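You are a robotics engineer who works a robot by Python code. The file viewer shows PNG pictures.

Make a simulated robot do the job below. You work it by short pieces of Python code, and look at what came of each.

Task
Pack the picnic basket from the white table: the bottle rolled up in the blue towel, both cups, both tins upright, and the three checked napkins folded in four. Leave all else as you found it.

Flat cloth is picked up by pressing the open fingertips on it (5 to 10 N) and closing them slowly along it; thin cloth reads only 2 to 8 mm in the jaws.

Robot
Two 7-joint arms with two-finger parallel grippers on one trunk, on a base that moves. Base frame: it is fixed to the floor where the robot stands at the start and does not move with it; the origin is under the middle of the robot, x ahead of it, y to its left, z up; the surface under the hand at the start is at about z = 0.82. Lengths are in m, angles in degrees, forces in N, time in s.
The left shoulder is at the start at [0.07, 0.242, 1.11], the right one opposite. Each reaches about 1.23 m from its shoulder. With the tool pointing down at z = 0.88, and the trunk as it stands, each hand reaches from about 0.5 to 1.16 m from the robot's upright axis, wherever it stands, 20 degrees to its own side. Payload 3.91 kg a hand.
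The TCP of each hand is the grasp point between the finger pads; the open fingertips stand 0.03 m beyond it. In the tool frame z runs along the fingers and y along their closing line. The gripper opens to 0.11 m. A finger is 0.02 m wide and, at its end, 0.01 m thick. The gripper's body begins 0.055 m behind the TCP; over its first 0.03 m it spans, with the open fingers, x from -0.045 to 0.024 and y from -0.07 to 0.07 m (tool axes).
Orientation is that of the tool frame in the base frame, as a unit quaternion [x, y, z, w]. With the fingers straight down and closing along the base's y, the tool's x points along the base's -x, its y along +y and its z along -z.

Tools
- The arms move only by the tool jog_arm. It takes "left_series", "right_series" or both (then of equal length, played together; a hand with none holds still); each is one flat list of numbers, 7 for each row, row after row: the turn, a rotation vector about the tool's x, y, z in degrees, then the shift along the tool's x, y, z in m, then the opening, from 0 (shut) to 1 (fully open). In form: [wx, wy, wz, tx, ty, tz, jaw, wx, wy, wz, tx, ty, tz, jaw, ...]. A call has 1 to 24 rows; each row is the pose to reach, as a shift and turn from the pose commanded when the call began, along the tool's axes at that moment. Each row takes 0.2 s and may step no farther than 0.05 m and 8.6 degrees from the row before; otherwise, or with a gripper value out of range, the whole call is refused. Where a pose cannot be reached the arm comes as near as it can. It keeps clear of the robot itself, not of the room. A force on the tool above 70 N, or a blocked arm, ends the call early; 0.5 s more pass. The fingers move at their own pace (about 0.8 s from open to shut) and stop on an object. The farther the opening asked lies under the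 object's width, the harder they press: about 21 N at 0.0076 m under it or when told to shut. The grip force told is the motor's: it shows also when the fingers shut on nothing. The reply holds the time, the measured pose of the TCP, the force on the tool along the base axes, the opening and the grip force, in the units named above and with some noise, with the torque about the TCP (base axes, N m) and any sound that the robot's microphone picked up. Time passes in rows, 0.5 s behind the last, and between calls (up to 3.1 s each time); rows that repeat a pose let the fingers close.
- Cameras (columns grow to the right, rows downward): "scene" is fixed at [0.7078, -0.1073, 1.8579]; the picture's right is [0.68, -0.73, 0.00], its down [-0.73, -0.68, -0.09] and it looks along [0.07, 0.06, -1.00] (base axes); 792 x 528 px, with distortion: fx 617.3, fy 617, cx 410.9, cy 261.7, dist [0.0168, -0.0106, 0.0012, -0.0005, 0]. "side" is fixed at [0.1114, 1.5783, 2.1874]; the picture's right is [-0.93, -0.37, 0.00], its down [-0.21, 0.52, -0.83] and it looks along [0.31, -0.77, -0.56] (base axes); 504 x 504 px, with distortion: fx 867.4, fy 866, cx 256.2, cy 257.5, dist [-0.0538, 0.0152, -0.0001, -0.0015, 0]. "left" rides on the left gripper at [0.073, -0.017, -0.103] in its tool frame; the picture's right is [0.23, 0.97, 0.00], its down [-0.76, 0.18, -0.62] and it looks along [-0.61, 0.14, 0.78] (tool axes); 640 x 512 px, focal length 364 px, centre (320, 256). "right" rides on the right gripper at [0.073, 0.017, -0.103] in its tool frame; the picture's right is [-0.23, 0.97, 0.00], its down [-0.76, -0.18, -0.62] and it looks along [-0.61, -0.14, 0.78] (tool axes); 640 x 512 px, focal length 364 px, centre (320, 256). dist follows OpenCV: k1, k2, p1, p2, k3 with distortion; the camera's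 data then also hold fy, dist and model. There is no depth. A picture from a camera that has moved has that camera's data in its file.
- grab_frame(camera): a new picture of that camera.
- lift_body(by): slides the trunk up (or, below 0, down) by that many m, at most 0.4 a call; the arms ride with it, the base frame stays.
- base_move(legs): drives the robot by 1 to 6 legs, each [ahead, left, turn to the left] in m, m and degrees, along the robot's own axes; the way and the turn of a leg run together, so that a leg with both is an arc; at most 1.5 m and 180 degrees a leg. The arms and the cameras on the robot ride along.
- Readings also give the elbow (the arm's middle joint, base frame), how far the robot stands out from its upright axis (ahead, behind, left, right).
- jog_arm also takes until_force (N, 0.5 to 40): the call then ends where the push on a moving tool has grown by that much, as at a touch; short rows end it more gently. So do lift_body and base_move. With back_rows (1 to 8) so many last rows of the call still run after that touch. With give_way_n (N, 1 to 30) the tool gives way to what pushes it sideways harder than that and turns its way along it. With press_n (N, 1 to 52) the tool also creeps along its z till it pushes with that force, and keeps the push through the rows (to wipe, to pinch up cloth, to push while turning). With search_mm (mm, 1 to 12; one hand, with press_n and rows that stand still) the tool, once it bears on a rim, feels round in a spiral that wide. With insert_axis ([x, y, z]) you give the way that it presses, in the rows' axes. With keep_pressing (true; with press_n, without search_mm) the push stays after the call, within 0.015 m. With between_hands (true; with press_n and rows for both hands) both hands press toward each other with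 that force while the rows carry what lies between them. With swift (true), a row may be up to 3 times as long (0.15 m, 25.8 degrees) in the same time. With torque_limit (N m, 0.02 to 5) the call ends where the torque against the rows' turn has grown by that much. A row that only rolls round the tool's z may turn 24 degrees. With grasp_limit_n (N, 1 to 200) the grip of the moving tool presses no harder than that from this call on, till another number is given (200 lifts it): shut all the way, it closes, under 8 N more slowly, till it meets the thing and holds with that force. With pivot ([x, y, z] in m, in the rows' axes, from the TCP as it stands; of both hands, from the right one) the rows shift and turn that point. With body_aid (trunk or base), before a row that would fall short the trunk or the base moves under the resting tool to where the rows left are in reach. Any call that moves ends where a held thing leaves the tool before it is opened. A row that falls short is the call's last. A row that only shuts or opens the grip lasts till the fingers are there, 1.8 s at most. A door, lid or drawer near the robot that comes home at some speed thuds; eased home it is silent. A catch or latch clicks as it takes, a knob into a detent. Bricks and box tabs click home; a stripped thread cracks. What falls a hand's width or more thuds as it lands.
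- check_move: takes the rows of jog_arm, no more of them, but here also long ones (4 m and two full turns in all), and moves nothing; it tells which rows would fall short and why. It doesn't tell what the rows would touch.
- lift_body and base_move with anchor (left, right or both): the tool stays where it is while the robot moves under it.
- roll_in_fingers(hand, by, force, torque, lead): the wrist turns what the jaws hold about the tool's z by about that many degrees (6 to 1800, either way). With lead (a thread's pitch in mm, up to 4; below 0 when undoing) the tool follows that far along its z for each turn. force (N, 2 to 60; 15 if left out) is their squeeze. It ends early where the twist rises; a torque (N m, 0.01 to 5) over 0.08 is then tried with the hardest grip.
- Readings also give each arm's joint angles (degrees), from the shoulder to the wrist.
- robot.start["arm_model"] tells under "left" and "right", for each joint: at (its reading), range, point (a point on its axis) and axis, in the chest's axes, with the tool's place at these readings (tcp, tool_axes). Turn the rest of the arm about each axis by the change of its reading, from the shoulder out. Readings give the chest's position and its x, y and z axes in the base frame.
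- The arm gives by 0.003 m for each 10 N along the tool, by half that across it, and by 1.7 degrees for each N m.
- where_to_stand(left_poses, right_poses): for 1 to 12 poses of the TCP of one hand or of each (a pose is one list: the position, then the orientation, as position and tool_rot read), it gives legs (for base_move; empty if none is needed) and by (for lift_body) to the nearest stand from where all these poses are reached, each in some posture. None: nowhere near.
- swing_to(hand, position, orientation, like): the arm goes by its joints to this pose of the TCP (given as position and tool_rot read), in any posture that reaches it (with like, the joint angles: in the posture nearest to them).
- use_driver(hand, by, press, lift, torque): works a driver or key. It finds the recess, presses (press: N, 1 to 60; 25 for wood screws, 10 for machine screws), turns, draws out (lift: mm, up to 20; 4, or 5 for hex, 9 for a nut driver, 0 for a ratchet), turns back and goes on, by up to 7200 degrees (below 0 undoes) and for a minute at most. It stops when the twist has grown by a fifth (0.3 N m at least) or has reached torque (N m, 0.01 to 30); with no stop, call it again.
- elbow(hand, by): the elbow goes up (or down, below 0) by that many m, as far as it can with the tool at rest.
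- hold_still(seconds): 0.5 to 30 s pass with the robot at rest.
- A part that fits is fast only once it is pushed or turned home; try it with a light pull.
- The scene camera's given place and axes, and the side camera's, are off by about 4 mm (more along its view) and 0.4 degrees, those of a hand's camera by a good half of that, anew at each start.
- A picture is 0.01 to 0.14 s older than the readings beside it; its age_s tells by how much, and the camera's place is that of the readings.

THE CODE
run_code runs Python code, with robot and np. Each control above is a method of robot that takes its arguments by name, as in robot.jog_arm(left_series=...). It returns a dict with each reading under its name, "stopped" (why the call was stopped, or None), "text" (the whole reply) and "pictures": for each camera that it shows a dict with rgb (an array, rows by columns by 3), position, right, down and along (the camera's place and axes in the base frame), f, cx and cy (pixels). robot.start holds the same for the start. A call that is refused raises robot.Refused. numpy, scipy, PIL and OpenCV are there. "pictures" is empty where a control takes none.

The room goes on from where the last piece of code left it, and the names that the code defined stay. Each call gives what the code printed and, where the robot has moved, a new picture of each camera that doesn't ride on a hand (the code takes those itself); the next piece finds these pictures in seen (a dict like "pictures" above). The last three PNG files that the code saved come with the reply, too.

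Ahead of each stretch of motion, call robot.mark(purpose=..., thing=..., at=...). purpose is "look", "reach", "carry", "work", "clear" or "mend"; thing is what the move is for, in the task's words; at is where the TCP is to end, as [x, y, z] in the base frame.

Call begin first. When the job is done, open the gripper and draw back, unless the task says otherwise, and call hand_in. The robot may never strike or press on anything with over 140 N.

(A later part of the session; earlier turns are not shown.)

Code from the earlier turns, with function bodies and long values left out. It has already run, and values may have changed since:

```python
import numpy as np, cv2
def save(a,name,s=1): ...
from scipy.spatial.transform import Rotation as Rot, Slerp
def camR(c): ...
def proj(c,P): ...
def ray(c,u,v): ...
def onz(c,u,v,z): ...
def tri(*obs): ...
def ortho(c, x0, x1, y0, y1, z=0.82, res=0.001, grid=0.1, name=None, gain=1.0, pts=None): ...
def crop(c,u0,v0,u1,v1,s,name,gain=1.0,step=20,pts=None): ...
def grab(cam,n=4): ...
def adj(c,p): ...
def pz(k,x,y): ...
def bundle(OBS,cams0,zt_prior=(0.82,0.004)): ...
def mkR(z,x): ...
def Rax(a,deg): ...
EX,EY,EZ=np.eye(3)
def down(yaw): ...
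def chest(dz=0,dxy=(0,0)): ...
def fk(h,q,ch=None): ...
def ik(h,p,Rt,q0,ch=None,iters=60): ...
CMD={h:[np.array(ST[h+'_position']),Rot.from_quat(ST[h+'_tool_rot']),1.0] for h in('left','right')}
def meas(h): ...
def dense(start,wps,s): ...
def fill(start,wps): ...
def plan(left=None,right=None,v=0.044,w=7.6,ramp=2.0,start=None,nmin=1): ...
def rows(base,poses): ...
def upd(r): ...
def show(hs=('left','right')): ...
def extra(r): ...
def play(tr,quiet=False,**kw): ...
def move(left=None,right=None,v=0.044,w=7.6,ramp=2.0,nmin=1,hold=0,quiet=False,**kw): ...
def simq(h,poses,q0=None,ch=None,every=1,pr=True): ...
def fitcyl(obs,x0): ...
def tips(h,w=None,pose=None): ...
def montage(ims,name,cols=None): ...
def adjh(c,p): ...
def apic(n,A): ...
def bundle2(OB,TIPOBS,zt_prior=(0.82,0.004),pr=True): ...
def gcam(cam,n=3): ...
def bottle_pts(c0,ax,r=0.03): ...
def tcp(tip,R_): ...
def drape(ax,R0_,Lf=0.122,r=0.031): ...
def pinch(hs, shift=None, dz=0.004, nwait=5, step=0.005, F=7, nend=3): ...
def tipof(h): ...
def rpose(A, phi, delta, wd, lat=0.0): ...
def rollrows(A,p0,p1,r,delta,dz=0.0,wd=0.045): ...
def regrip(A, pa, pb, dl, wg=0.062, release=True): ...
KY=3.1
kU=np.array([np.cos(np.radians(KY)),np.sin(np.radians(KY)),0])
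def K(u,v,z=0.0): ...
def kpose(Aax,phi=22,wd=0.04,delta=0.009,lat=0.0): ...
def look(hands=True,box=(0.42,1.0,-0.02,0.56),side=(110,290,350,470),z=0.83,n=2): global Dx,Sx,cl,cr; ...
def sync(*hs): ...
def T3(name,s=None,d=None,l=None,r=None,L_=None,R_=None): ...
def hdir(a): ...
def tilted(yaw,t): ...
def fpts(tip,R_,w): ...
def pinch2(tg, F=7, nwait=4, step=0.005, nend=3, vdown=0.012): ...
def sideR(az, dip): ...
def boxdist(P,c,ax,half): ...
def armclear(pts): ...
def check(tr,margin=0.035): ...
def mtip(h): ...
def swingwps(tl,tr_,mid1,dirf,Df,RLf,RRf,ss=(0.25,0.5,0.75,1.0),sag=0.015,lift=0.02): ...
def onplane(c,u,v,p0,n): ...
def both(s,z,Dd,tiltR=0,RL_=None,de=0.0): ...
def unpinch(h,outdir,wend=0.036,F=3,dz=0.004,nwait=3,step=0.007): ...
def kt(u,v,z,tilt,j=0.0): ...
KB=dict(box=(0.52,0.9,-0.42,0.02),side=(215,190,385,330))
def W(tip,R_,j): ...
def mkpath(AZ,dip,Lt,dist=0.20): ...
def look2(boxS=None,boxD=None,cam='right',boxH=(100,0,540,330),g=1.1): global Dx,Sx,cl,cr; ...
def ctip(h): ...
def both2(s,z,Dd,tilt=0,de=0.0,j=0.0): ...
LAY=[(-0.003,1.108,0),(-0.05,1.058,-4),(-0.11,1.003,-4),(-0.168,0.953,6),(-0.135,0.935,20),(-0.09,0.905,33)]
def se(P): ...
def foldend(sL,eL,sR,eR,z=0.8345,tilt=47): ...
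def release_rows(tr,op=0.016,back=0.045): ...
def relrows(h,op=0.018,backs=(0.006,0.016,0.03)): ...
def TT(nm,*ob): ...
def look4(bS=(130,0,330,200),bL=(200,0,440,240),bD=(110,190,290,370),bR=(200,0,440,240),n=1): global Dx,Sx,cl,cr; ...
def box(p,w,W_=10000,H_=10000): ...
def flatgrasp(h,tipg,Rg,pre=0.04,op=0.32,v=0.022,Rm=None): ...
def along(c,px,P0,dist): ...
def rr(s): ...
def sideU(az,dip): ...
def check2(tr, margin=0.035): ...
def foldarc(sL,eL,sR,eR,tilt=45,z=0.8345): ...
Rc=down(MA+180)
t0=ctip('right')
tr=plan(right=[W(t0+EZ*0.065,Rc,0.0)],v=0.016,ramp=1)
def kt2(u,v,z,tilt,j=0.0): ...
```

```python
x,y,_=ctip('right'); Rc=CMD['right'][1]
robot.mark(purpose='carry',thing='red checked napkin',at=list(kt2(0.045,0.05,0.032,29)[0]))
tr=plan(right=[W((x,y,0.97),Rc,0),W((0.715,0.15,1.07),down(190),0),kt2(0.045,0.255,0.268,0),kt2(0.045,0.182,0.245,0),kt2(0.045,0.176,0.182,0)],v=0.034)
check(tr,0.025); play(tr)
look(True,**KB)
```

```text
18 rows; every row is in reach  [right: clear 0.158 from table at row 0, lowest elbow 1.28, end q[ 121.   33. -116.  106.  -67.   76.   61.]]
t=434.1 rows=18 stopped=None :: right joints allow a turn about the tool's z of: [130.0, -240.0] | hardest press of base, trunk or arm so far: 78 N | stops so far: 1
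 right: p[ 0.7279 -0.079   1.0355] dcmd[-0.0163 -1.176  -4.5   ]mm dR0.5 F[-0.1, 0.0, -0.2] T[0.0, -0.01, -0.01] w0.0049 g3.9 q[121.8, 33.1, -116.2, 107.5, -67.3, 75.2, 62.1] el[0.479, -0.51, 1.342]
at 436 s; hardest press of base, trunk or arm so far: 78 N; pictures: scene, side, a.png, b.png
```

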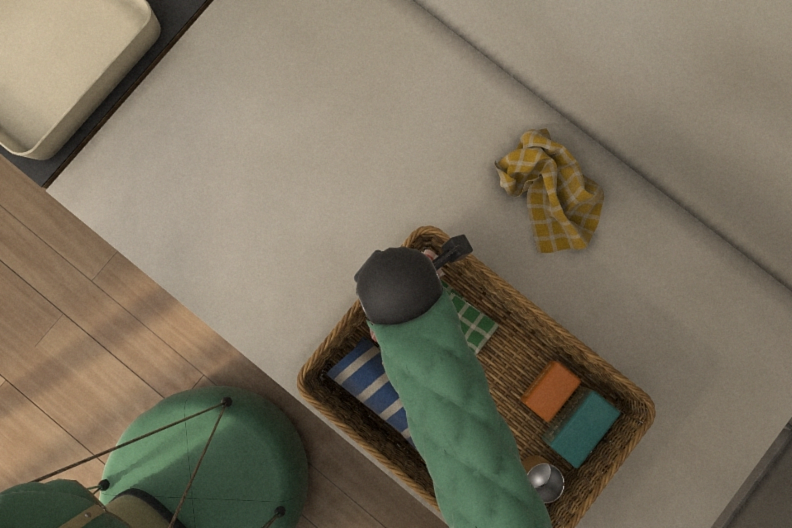

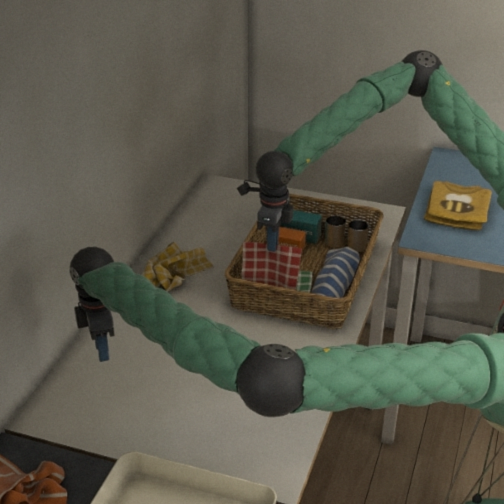

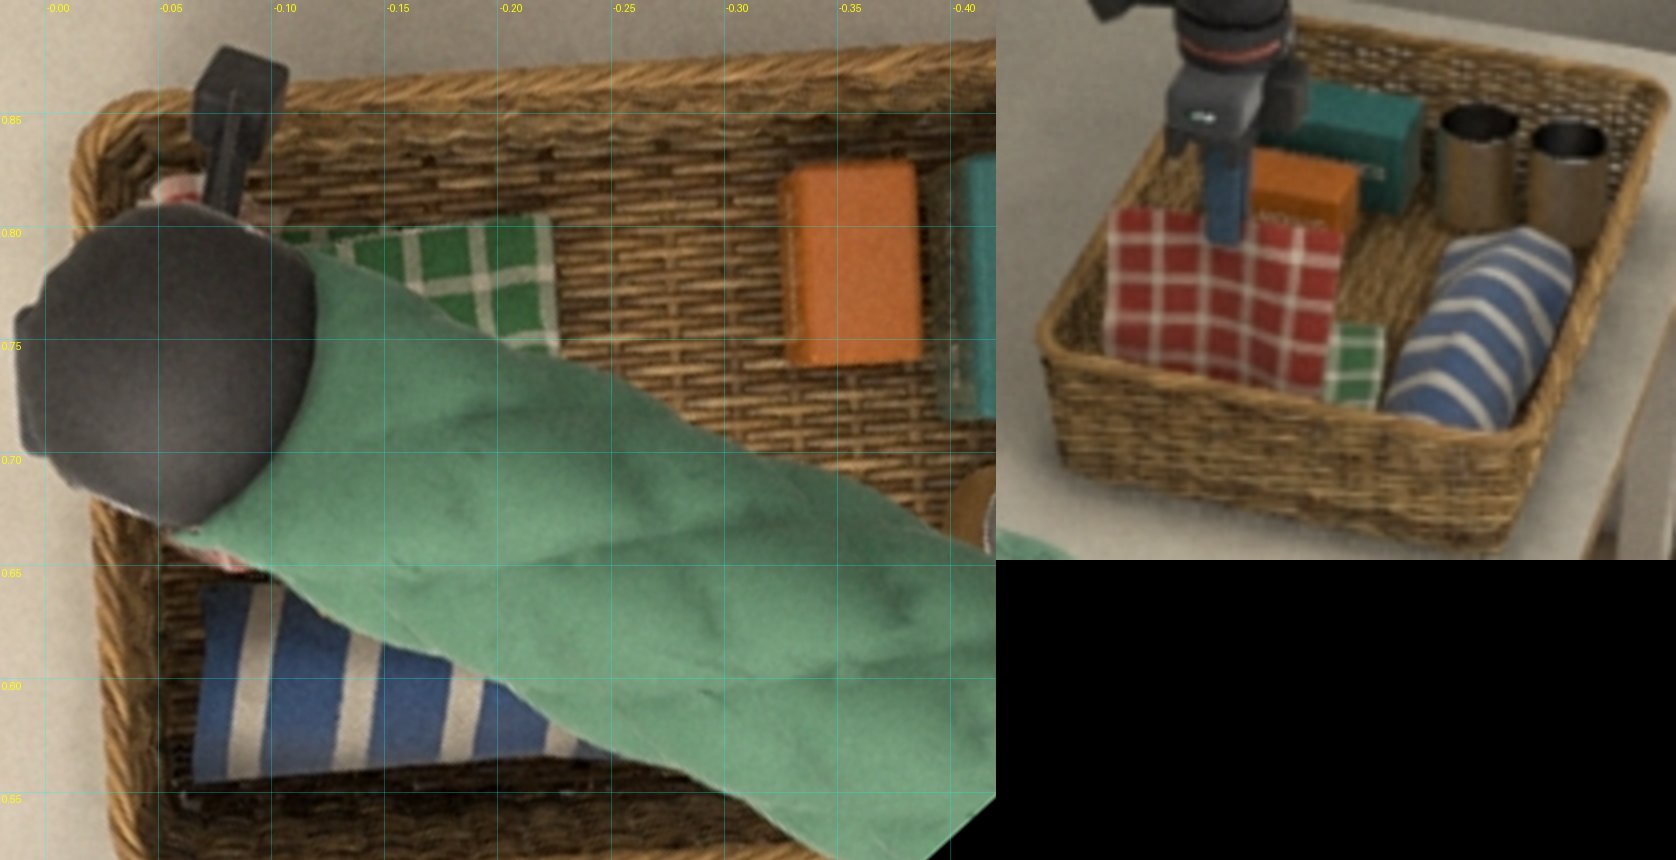

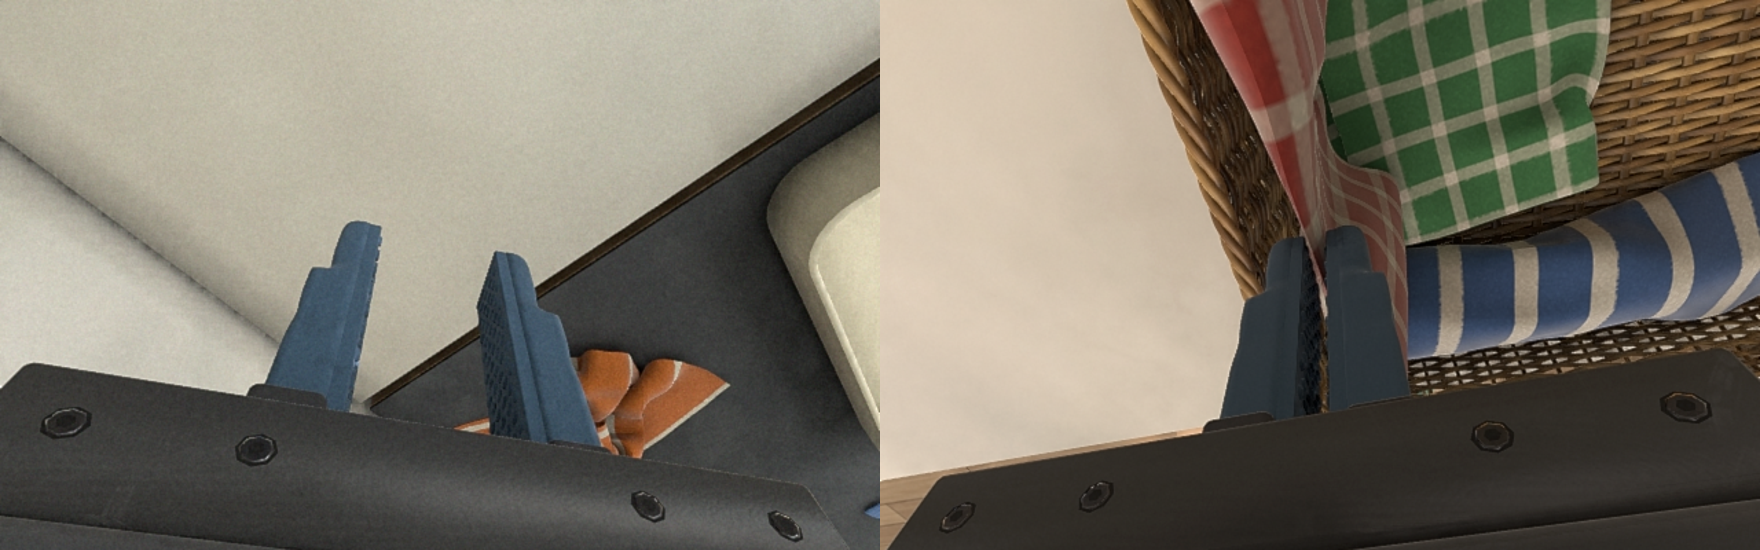

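```python
SY=gcam('scene',6); DY=gcam('side',6)
montage([crop(SY,480,115,620,265,6,None,1.6,step=10),crop(DY,135,230,225,305,10,None,2.0,step=10)],'a.png')
ortho(SY,0.88,1.16,-0.28,0.02,z=0.835,res=0.0003,grid=0.02,gain=1.6).save('b.png')
```

```text
at 437 s; hardest press of base, trunk or arm so far: 78 N; pictures: a.png, b.png
```

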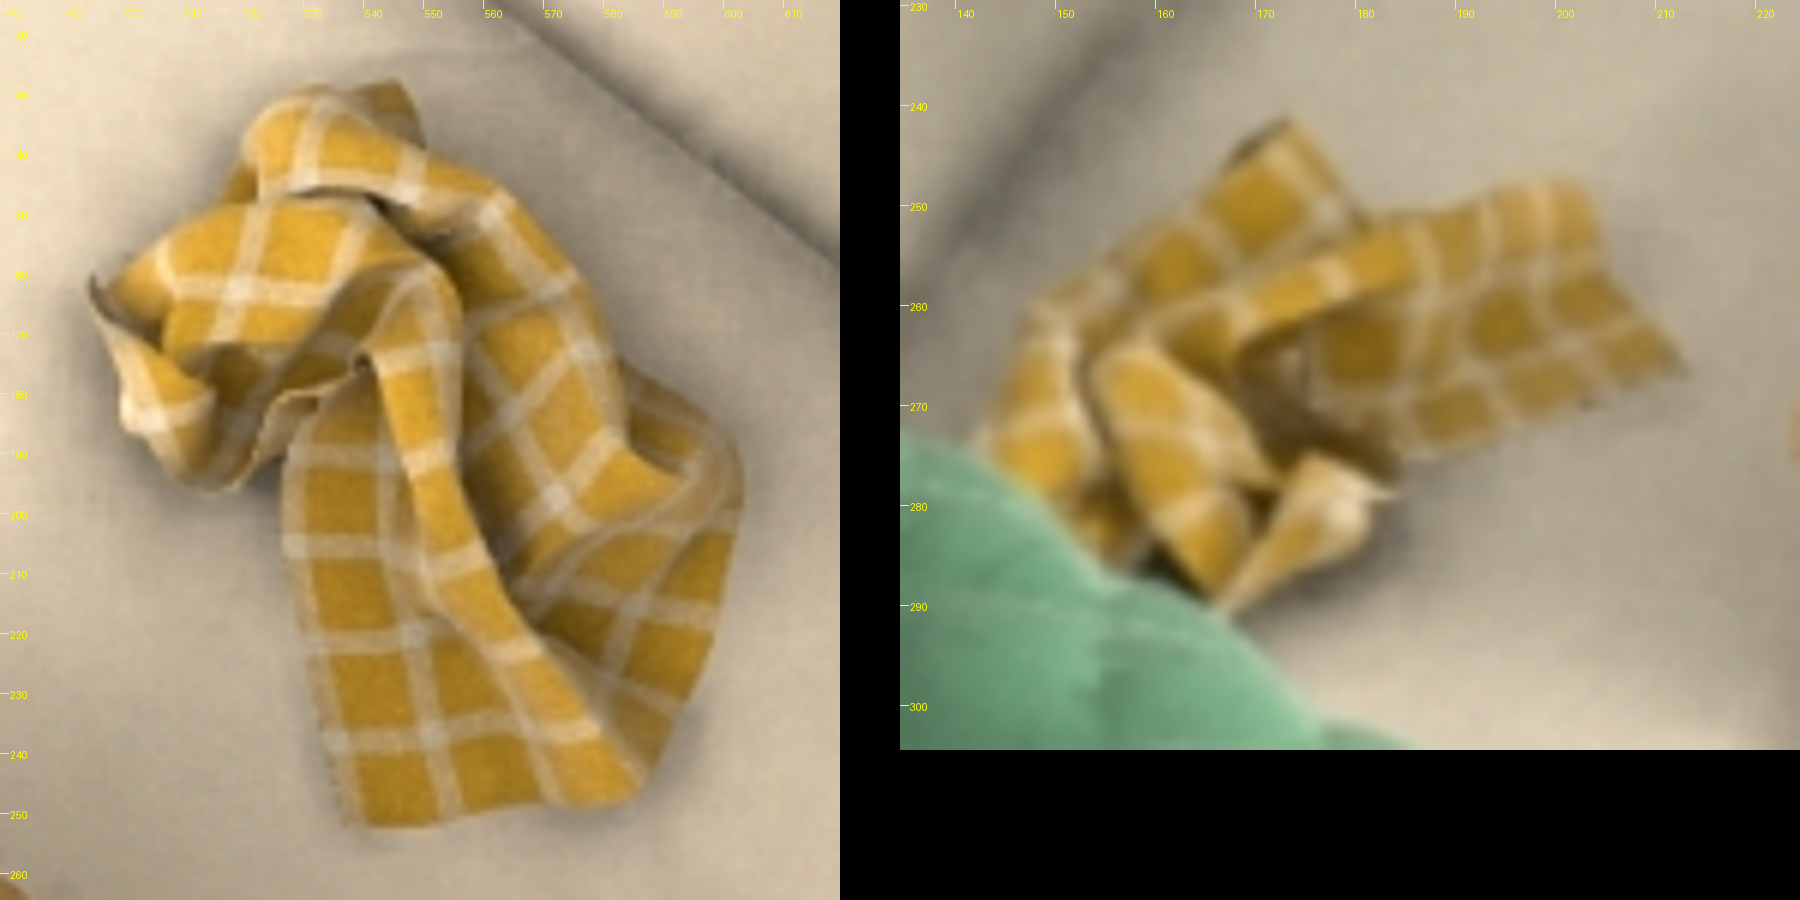

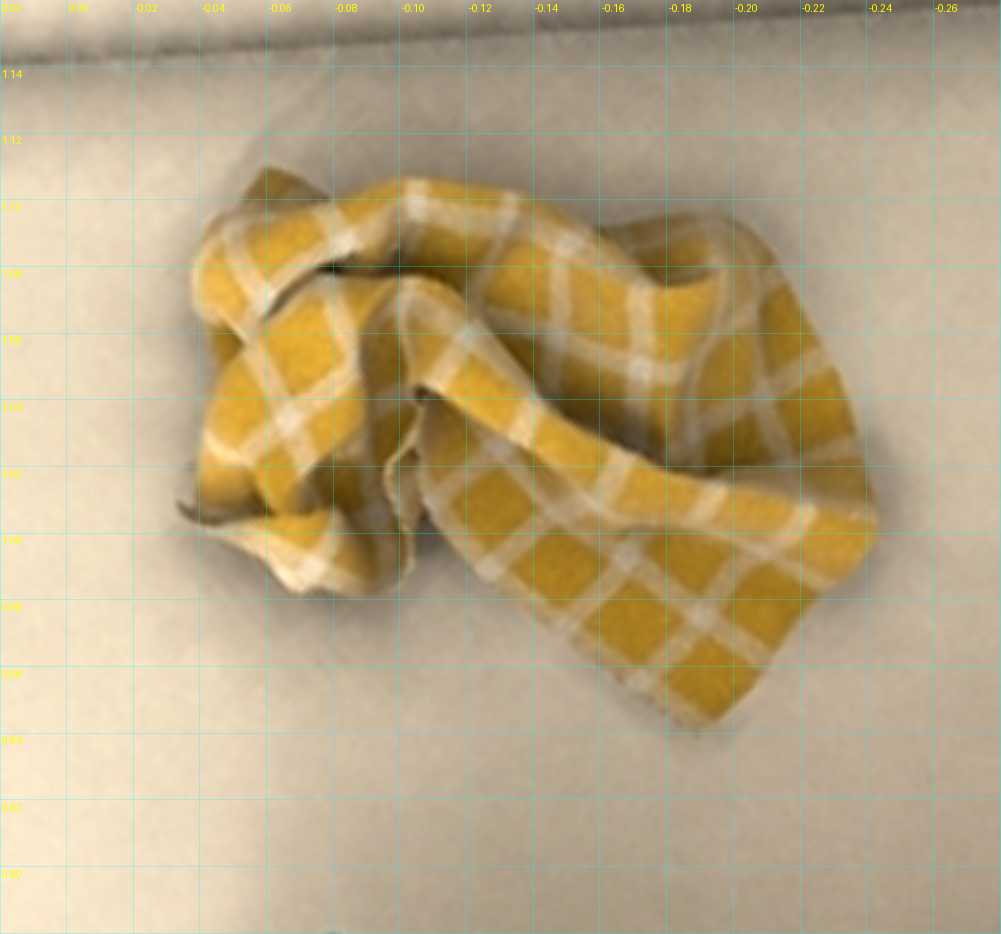

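```python
TT('corner',(SY,500,185),(DY,183.5,279))
TT('ptA',(SY,494,160.5),(DY,166,290))
TT('top',(SY,514,181),(DY,176,275))
TT('flat',(SY,537,252),(DY,213,267))
```

```text
corner [ 0.9762 -0.0692  0.8523] [[-0.6, 1.4], [-0.9, -0.3]]
ptA [ 1.0083 -0.0322  0.8322] [[-0.1, 0.4], [-0.2, -0.1]]
top [ 1.0008 -0.081   0.8498] [[0.2, -0.3], [0.3, 0.0]]
flat [ 0.9435 -0.1904  0.8198] [[0.2, -0.2], [0.2, 0.0]]
at 437 s; hardest press of base, trunk or arm so far: 78 N; pictures: none, as the robot has not moved
```

```python
sync('right')
dz=0.008
tr=plan(right=[kt2(0.042,0.174,0.148+dz,3),kt2(0.040,0.135,0.114+dz,12),kt2(0.040,0.09,0.072+dz,22),kt2(0.040,0.05,0.024+dz,29)],v=0.02,w=5)
check(tr,0.025); play(tr)
look(True,**KB)
```

```text
13 rows; every row is in reach  [right: clear 0.062 from basket at row 12, lowest elbow 1.18, end q[ 104.   55. -114.  108.  -63.   55.   38.]]
t=440.1 rows=13 stopped=None :: right joints allow a turn about the tool's z of: [150.0, -210.0] | hardest press of base, trunk or arm so far: 78 N | stops so far: 1
 right: p[ 0.7321 -0.218   0.8856] dcmd[ 1.5759  0.433  -0.6386]mm dR0.4 F[-0.1, 0.6, 0.0] T[-0.04, -0.03, -0.05] w0.0048 g3.3 q[104.8, 55.5, -114.3, 109.5, -63.4, 55.1, 38.5] el[0.397, -0.669, 1.178]
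at 440 s; hardest press of base, trunk or arm so far: 78 N; pictures: scene, side, a.png, b.png
```

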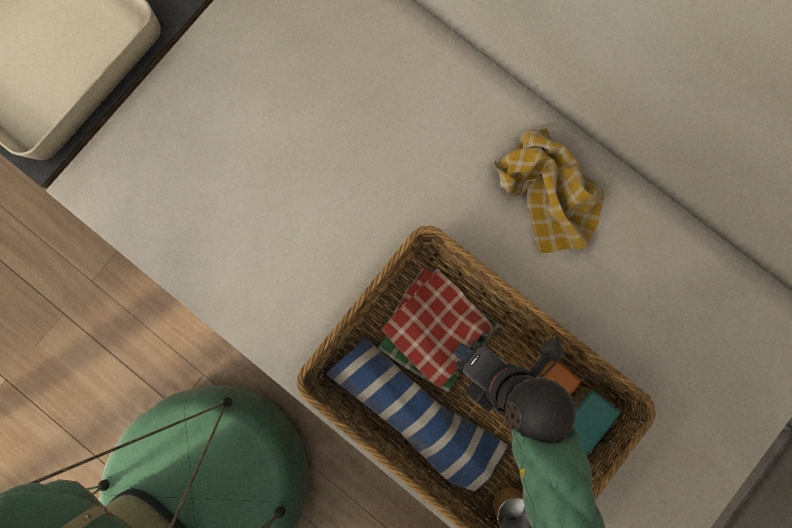

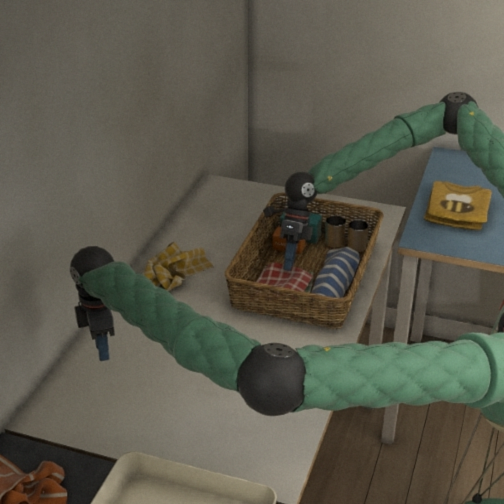

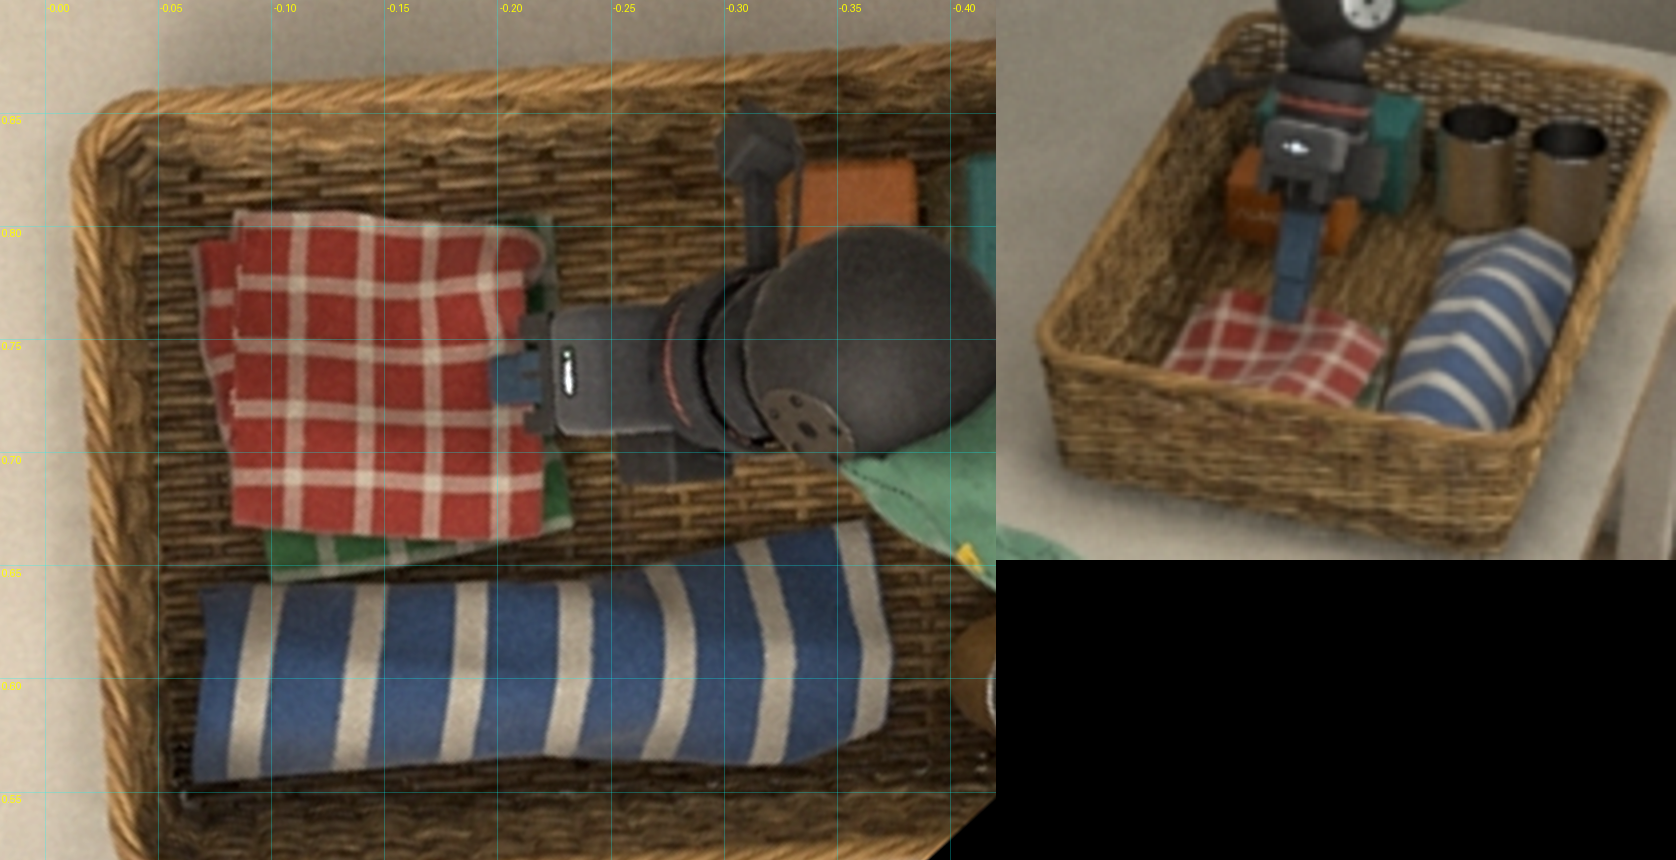

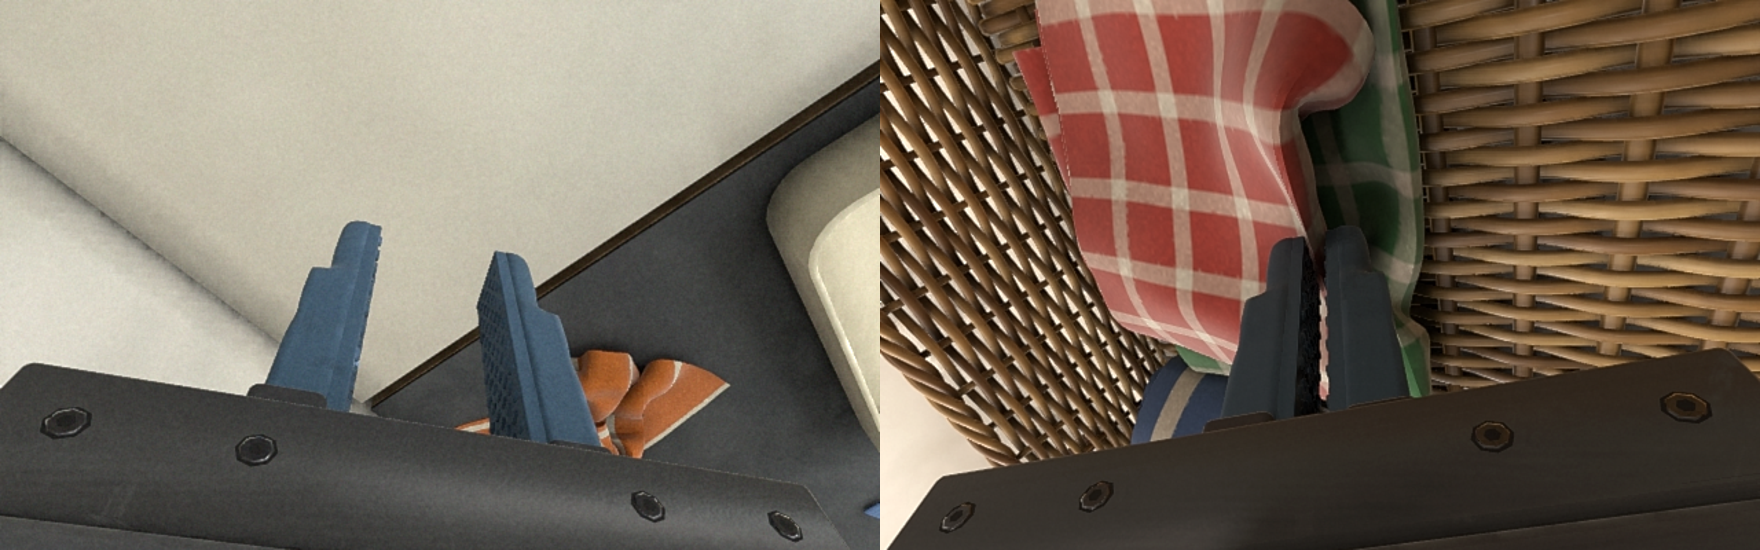

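```python
un=lambda v: np.array(v,float)/np.linalg.norm(v)
CY=np.array([0.9762,-0.0692,0.8523]); A=un([0.6,0.7,-0.38]); B=un([0.2,-0.55,-0.8])
Rg=mkR(B,A); print(Rg.as_matrix().round(2))
def bodypts(p,R_):
    o=[]
    for z in(-0.055,-0.085,-0.12):
        for x in(-0.045,0.024):
            for y in(-0.07,0.07): o.append(p+R_.apply([x,y,z]))
    o.append(p+R_.apply([0.095,0.017,-0.1]))
    return np.array(o)
print(bodypts(tcp(CY+A*0.012+B*0.024,Rg),Rg).round(3))
print(K(0.165,0.235,0.107),K(0.165,0,0.107))
```

```text
[[ 0.59  0.78  0.2 ]
 [ 0.72 -0.41 -0.55]
 [-0.35  0.48 -0.81]]
[[ 0.89  -0.031  0.879]
 [ 0.999 -0.088  0.946]
 [ 0.931  0.019  0.855]
 [ 1.04  -0.038  0.922]
 [ 0.884 -0.014  0.904]
 [ 0.993 -0.072  0.97 ]
 [ 0.925  0.036  0.879]
 [ 1.034 -0.022  0.946]
 [ 0.877  0.005  0.932]
 [ 0.986 -0.052  0.998]
 [ 0.918  0.055  0.908]
 [ 1.027 -0.002  0.974]
 [ 1.032  0.06   0.908]]
[ 0.8446 -0.0124  0.935 ] [ 0.8573 -0.2471  0.935 ]
at 440 s; hardest press of base, trunk or arm so far: 78 N; pictures: none, as the robot has not moved
```

```python
robot.mark(purpose='clear',thing='red checked napkin',at=list(kt2(0.06,0.055,0.16,6)[0]))
t0=plan(right=[kt2(0.040,0.046,0.027,30)],v=0.01,ramp=0.5)['right']
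sv=list(CMD['right']); CMD['right']=list(t0[-1]); rr=relrows('right'); CMD['right']=sv
t1=plan(right=[kt2(0.04,0.03,0.10,18,0.22),kt2(0.055,0.05,0.16,8,0.28)],start={'right':rr[-1]},ramp=1)['right']
tr={'right':t0+rr+t1}
check(tr,0.025); play(tr,quiet=True)
Rh=Slerp([0,1],Rot.concatenate([down(242),Rg]))(0.65)
hov=CY+np.array([0.004,0.045,0.07])
robot.mark(purpose='reach',thing='yellow checked napkin',at=list(tcp(CY+A*0.012+B*0.024,Rg)))
tr=plan(right=[W((0.87,-0.10,1.02),down(212),0.3),W(hov+[-0.012,0.0,0.045],Slerp([0,1],Rot.concatenate([down(236),Rg]))(0.4),0.3),W(hov,Rh,0.3)],v=0.04)
check(tr,0.025); play(tr)
look4(bS=(380,100,620,340),bL=(0,0,640,400),bD=(130,200,260,330),bR=(160,40,480,360),n=2)
```

```text
13 rows; every row is in reach  [right: clear 0.055 from basket at row 1, lowest elbow 1.17, end q[ 118.   47. -116.  107.  -68.   74.   50.]]
12 rows; every row is in reach  [right: clear 0.142 from wall at row 9, lowest elbow 1.24, end q[ 106.    7. -120.   63.  -83.   86.   -7.]]
t=446.8 rows=12 stopped=None :: right joints allow a turn about the tool's z of: [180.0, -160.0] | hardest press of base, trunk or arm so far: 78 N | stops so far: 1
 right: p[ 0.9769 -0.0126  0.9506] dcmd[0.9958 0.4215 0.7939]mm dR0.3 F[0.0, -0.1, -0.1] T[0.0, 0.0, 0.02] w0.0326 g0.0 q[107.8, 8.2, -119.8, 65.5, -83.0, 85.2, -5.9] el[0.59, -0.288, 1.255]
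at 447 s; hardest press of base, trunk or arm so far: 78 N; pictures: scene, side, a.png, b.png
```

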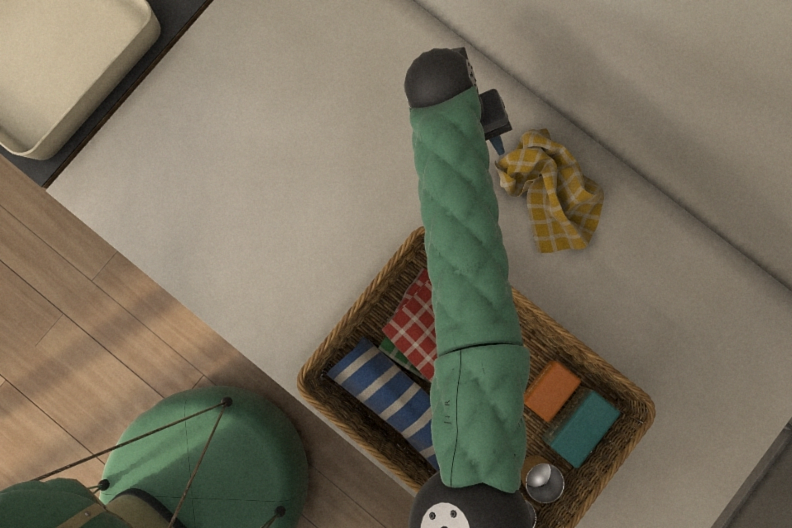

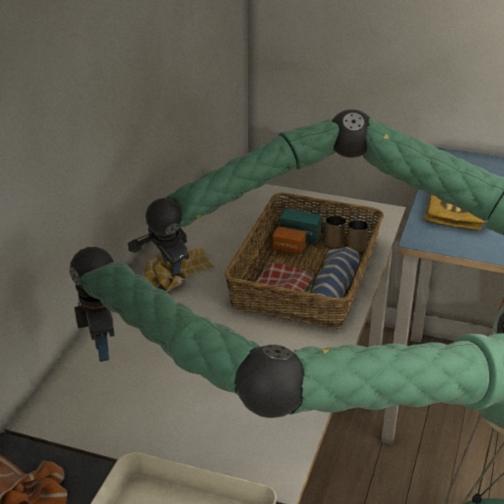

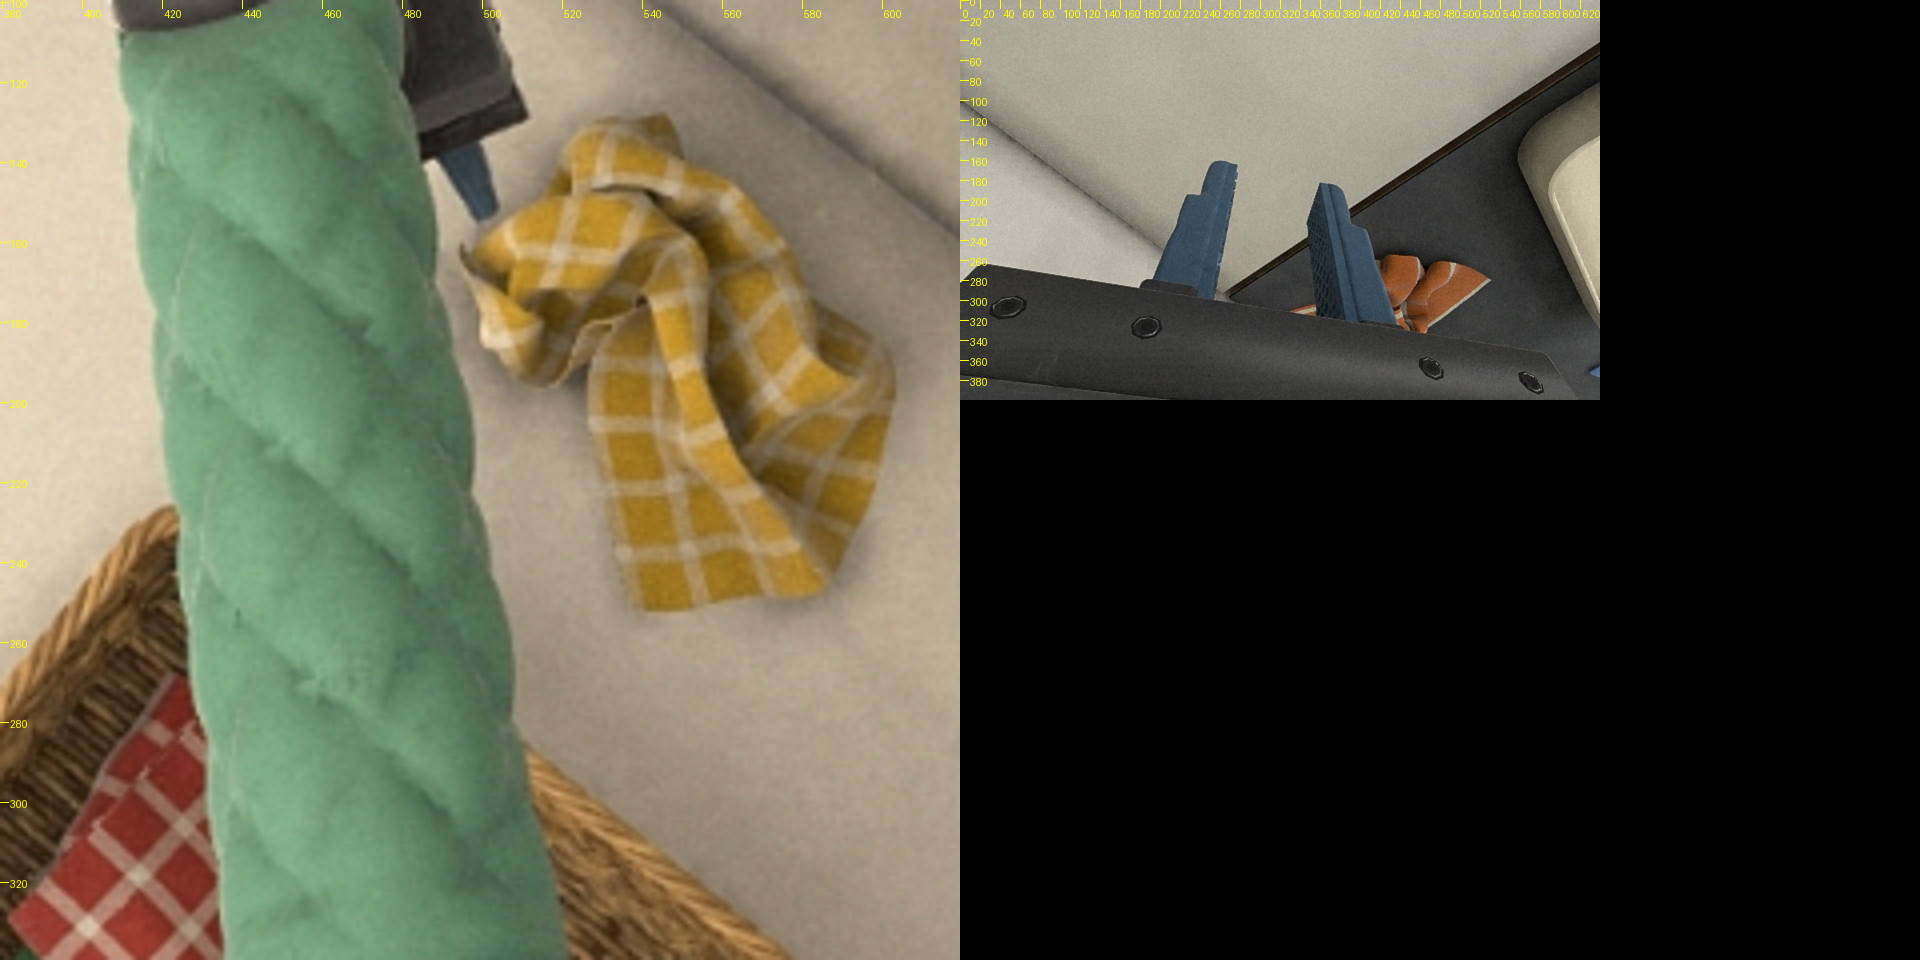

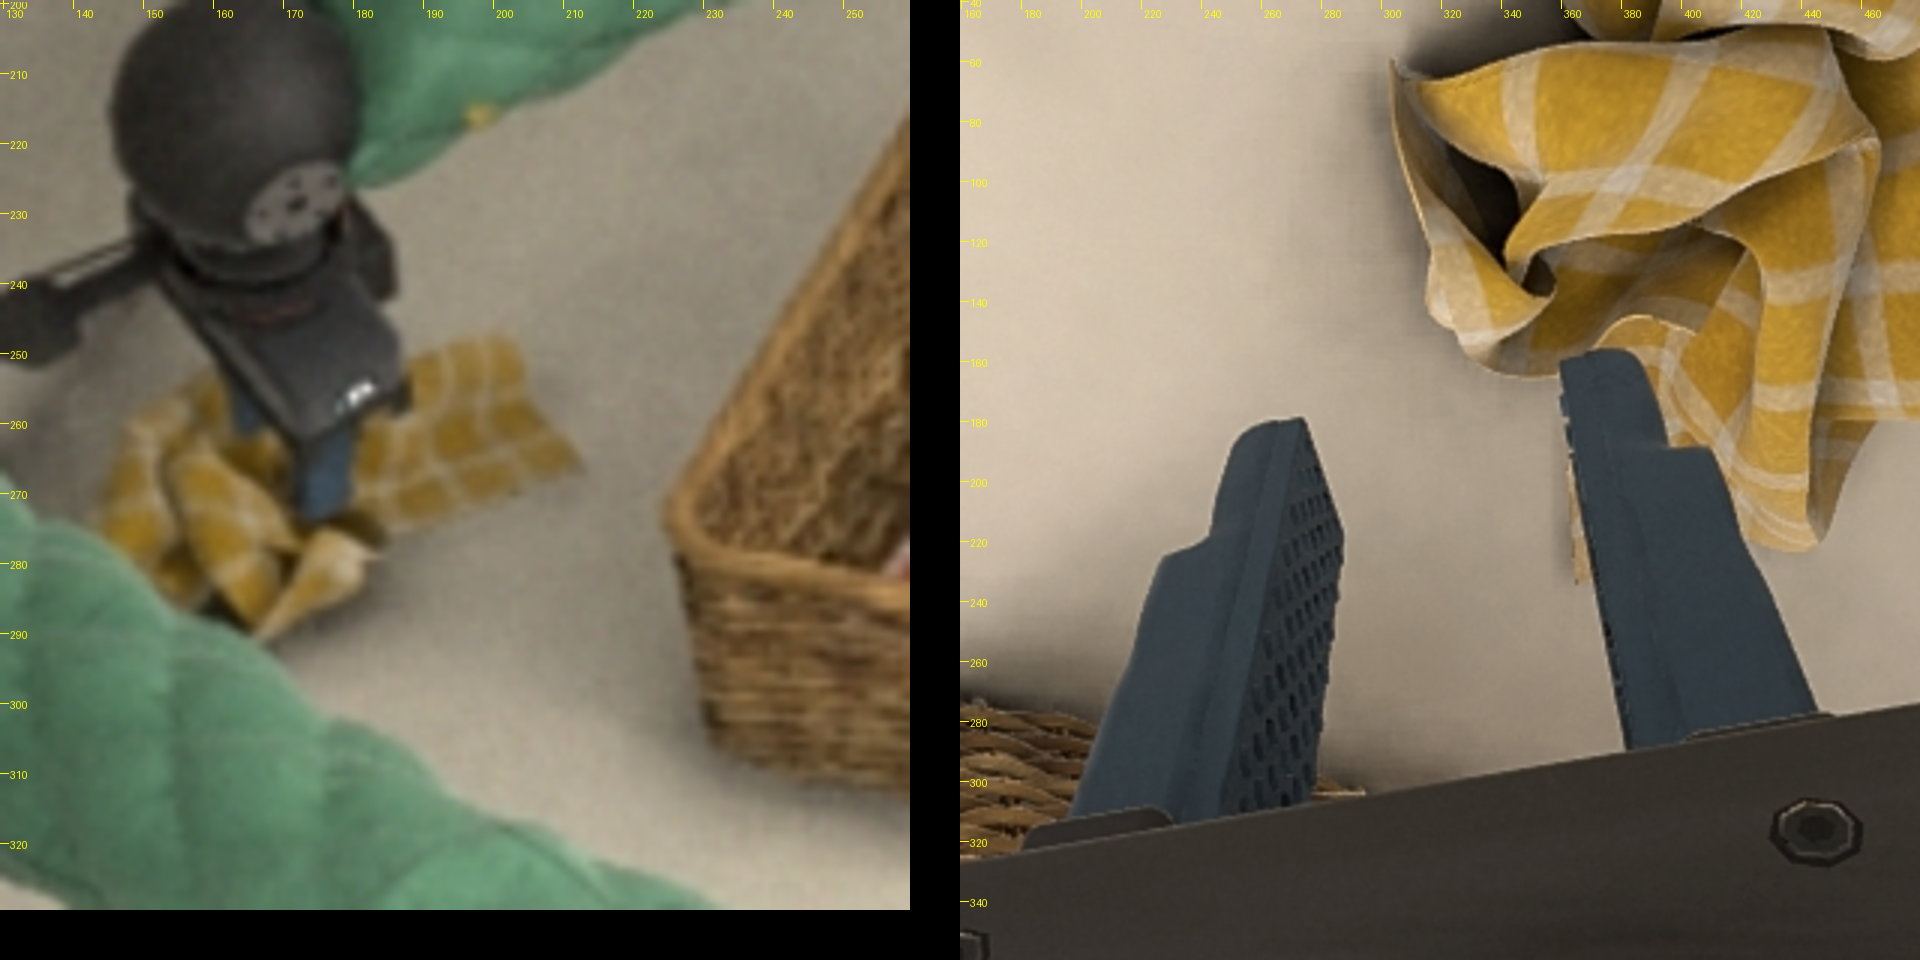

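```python
cr=gcam('right',4); crY=cr
montage([crop(cr,290,45,410,175,8,None,1.15,step=10),crop(SY,485,150,545,205,15,None,1.5,step=5)],'a.png')
montage([crop(cr,280,0,640,260,4,None,1.15,step=20)],'b.png')
```

```text
at 447 s; hardest press of base, trunk or arm so far: 78 N; pictures: a.png, b.png
```

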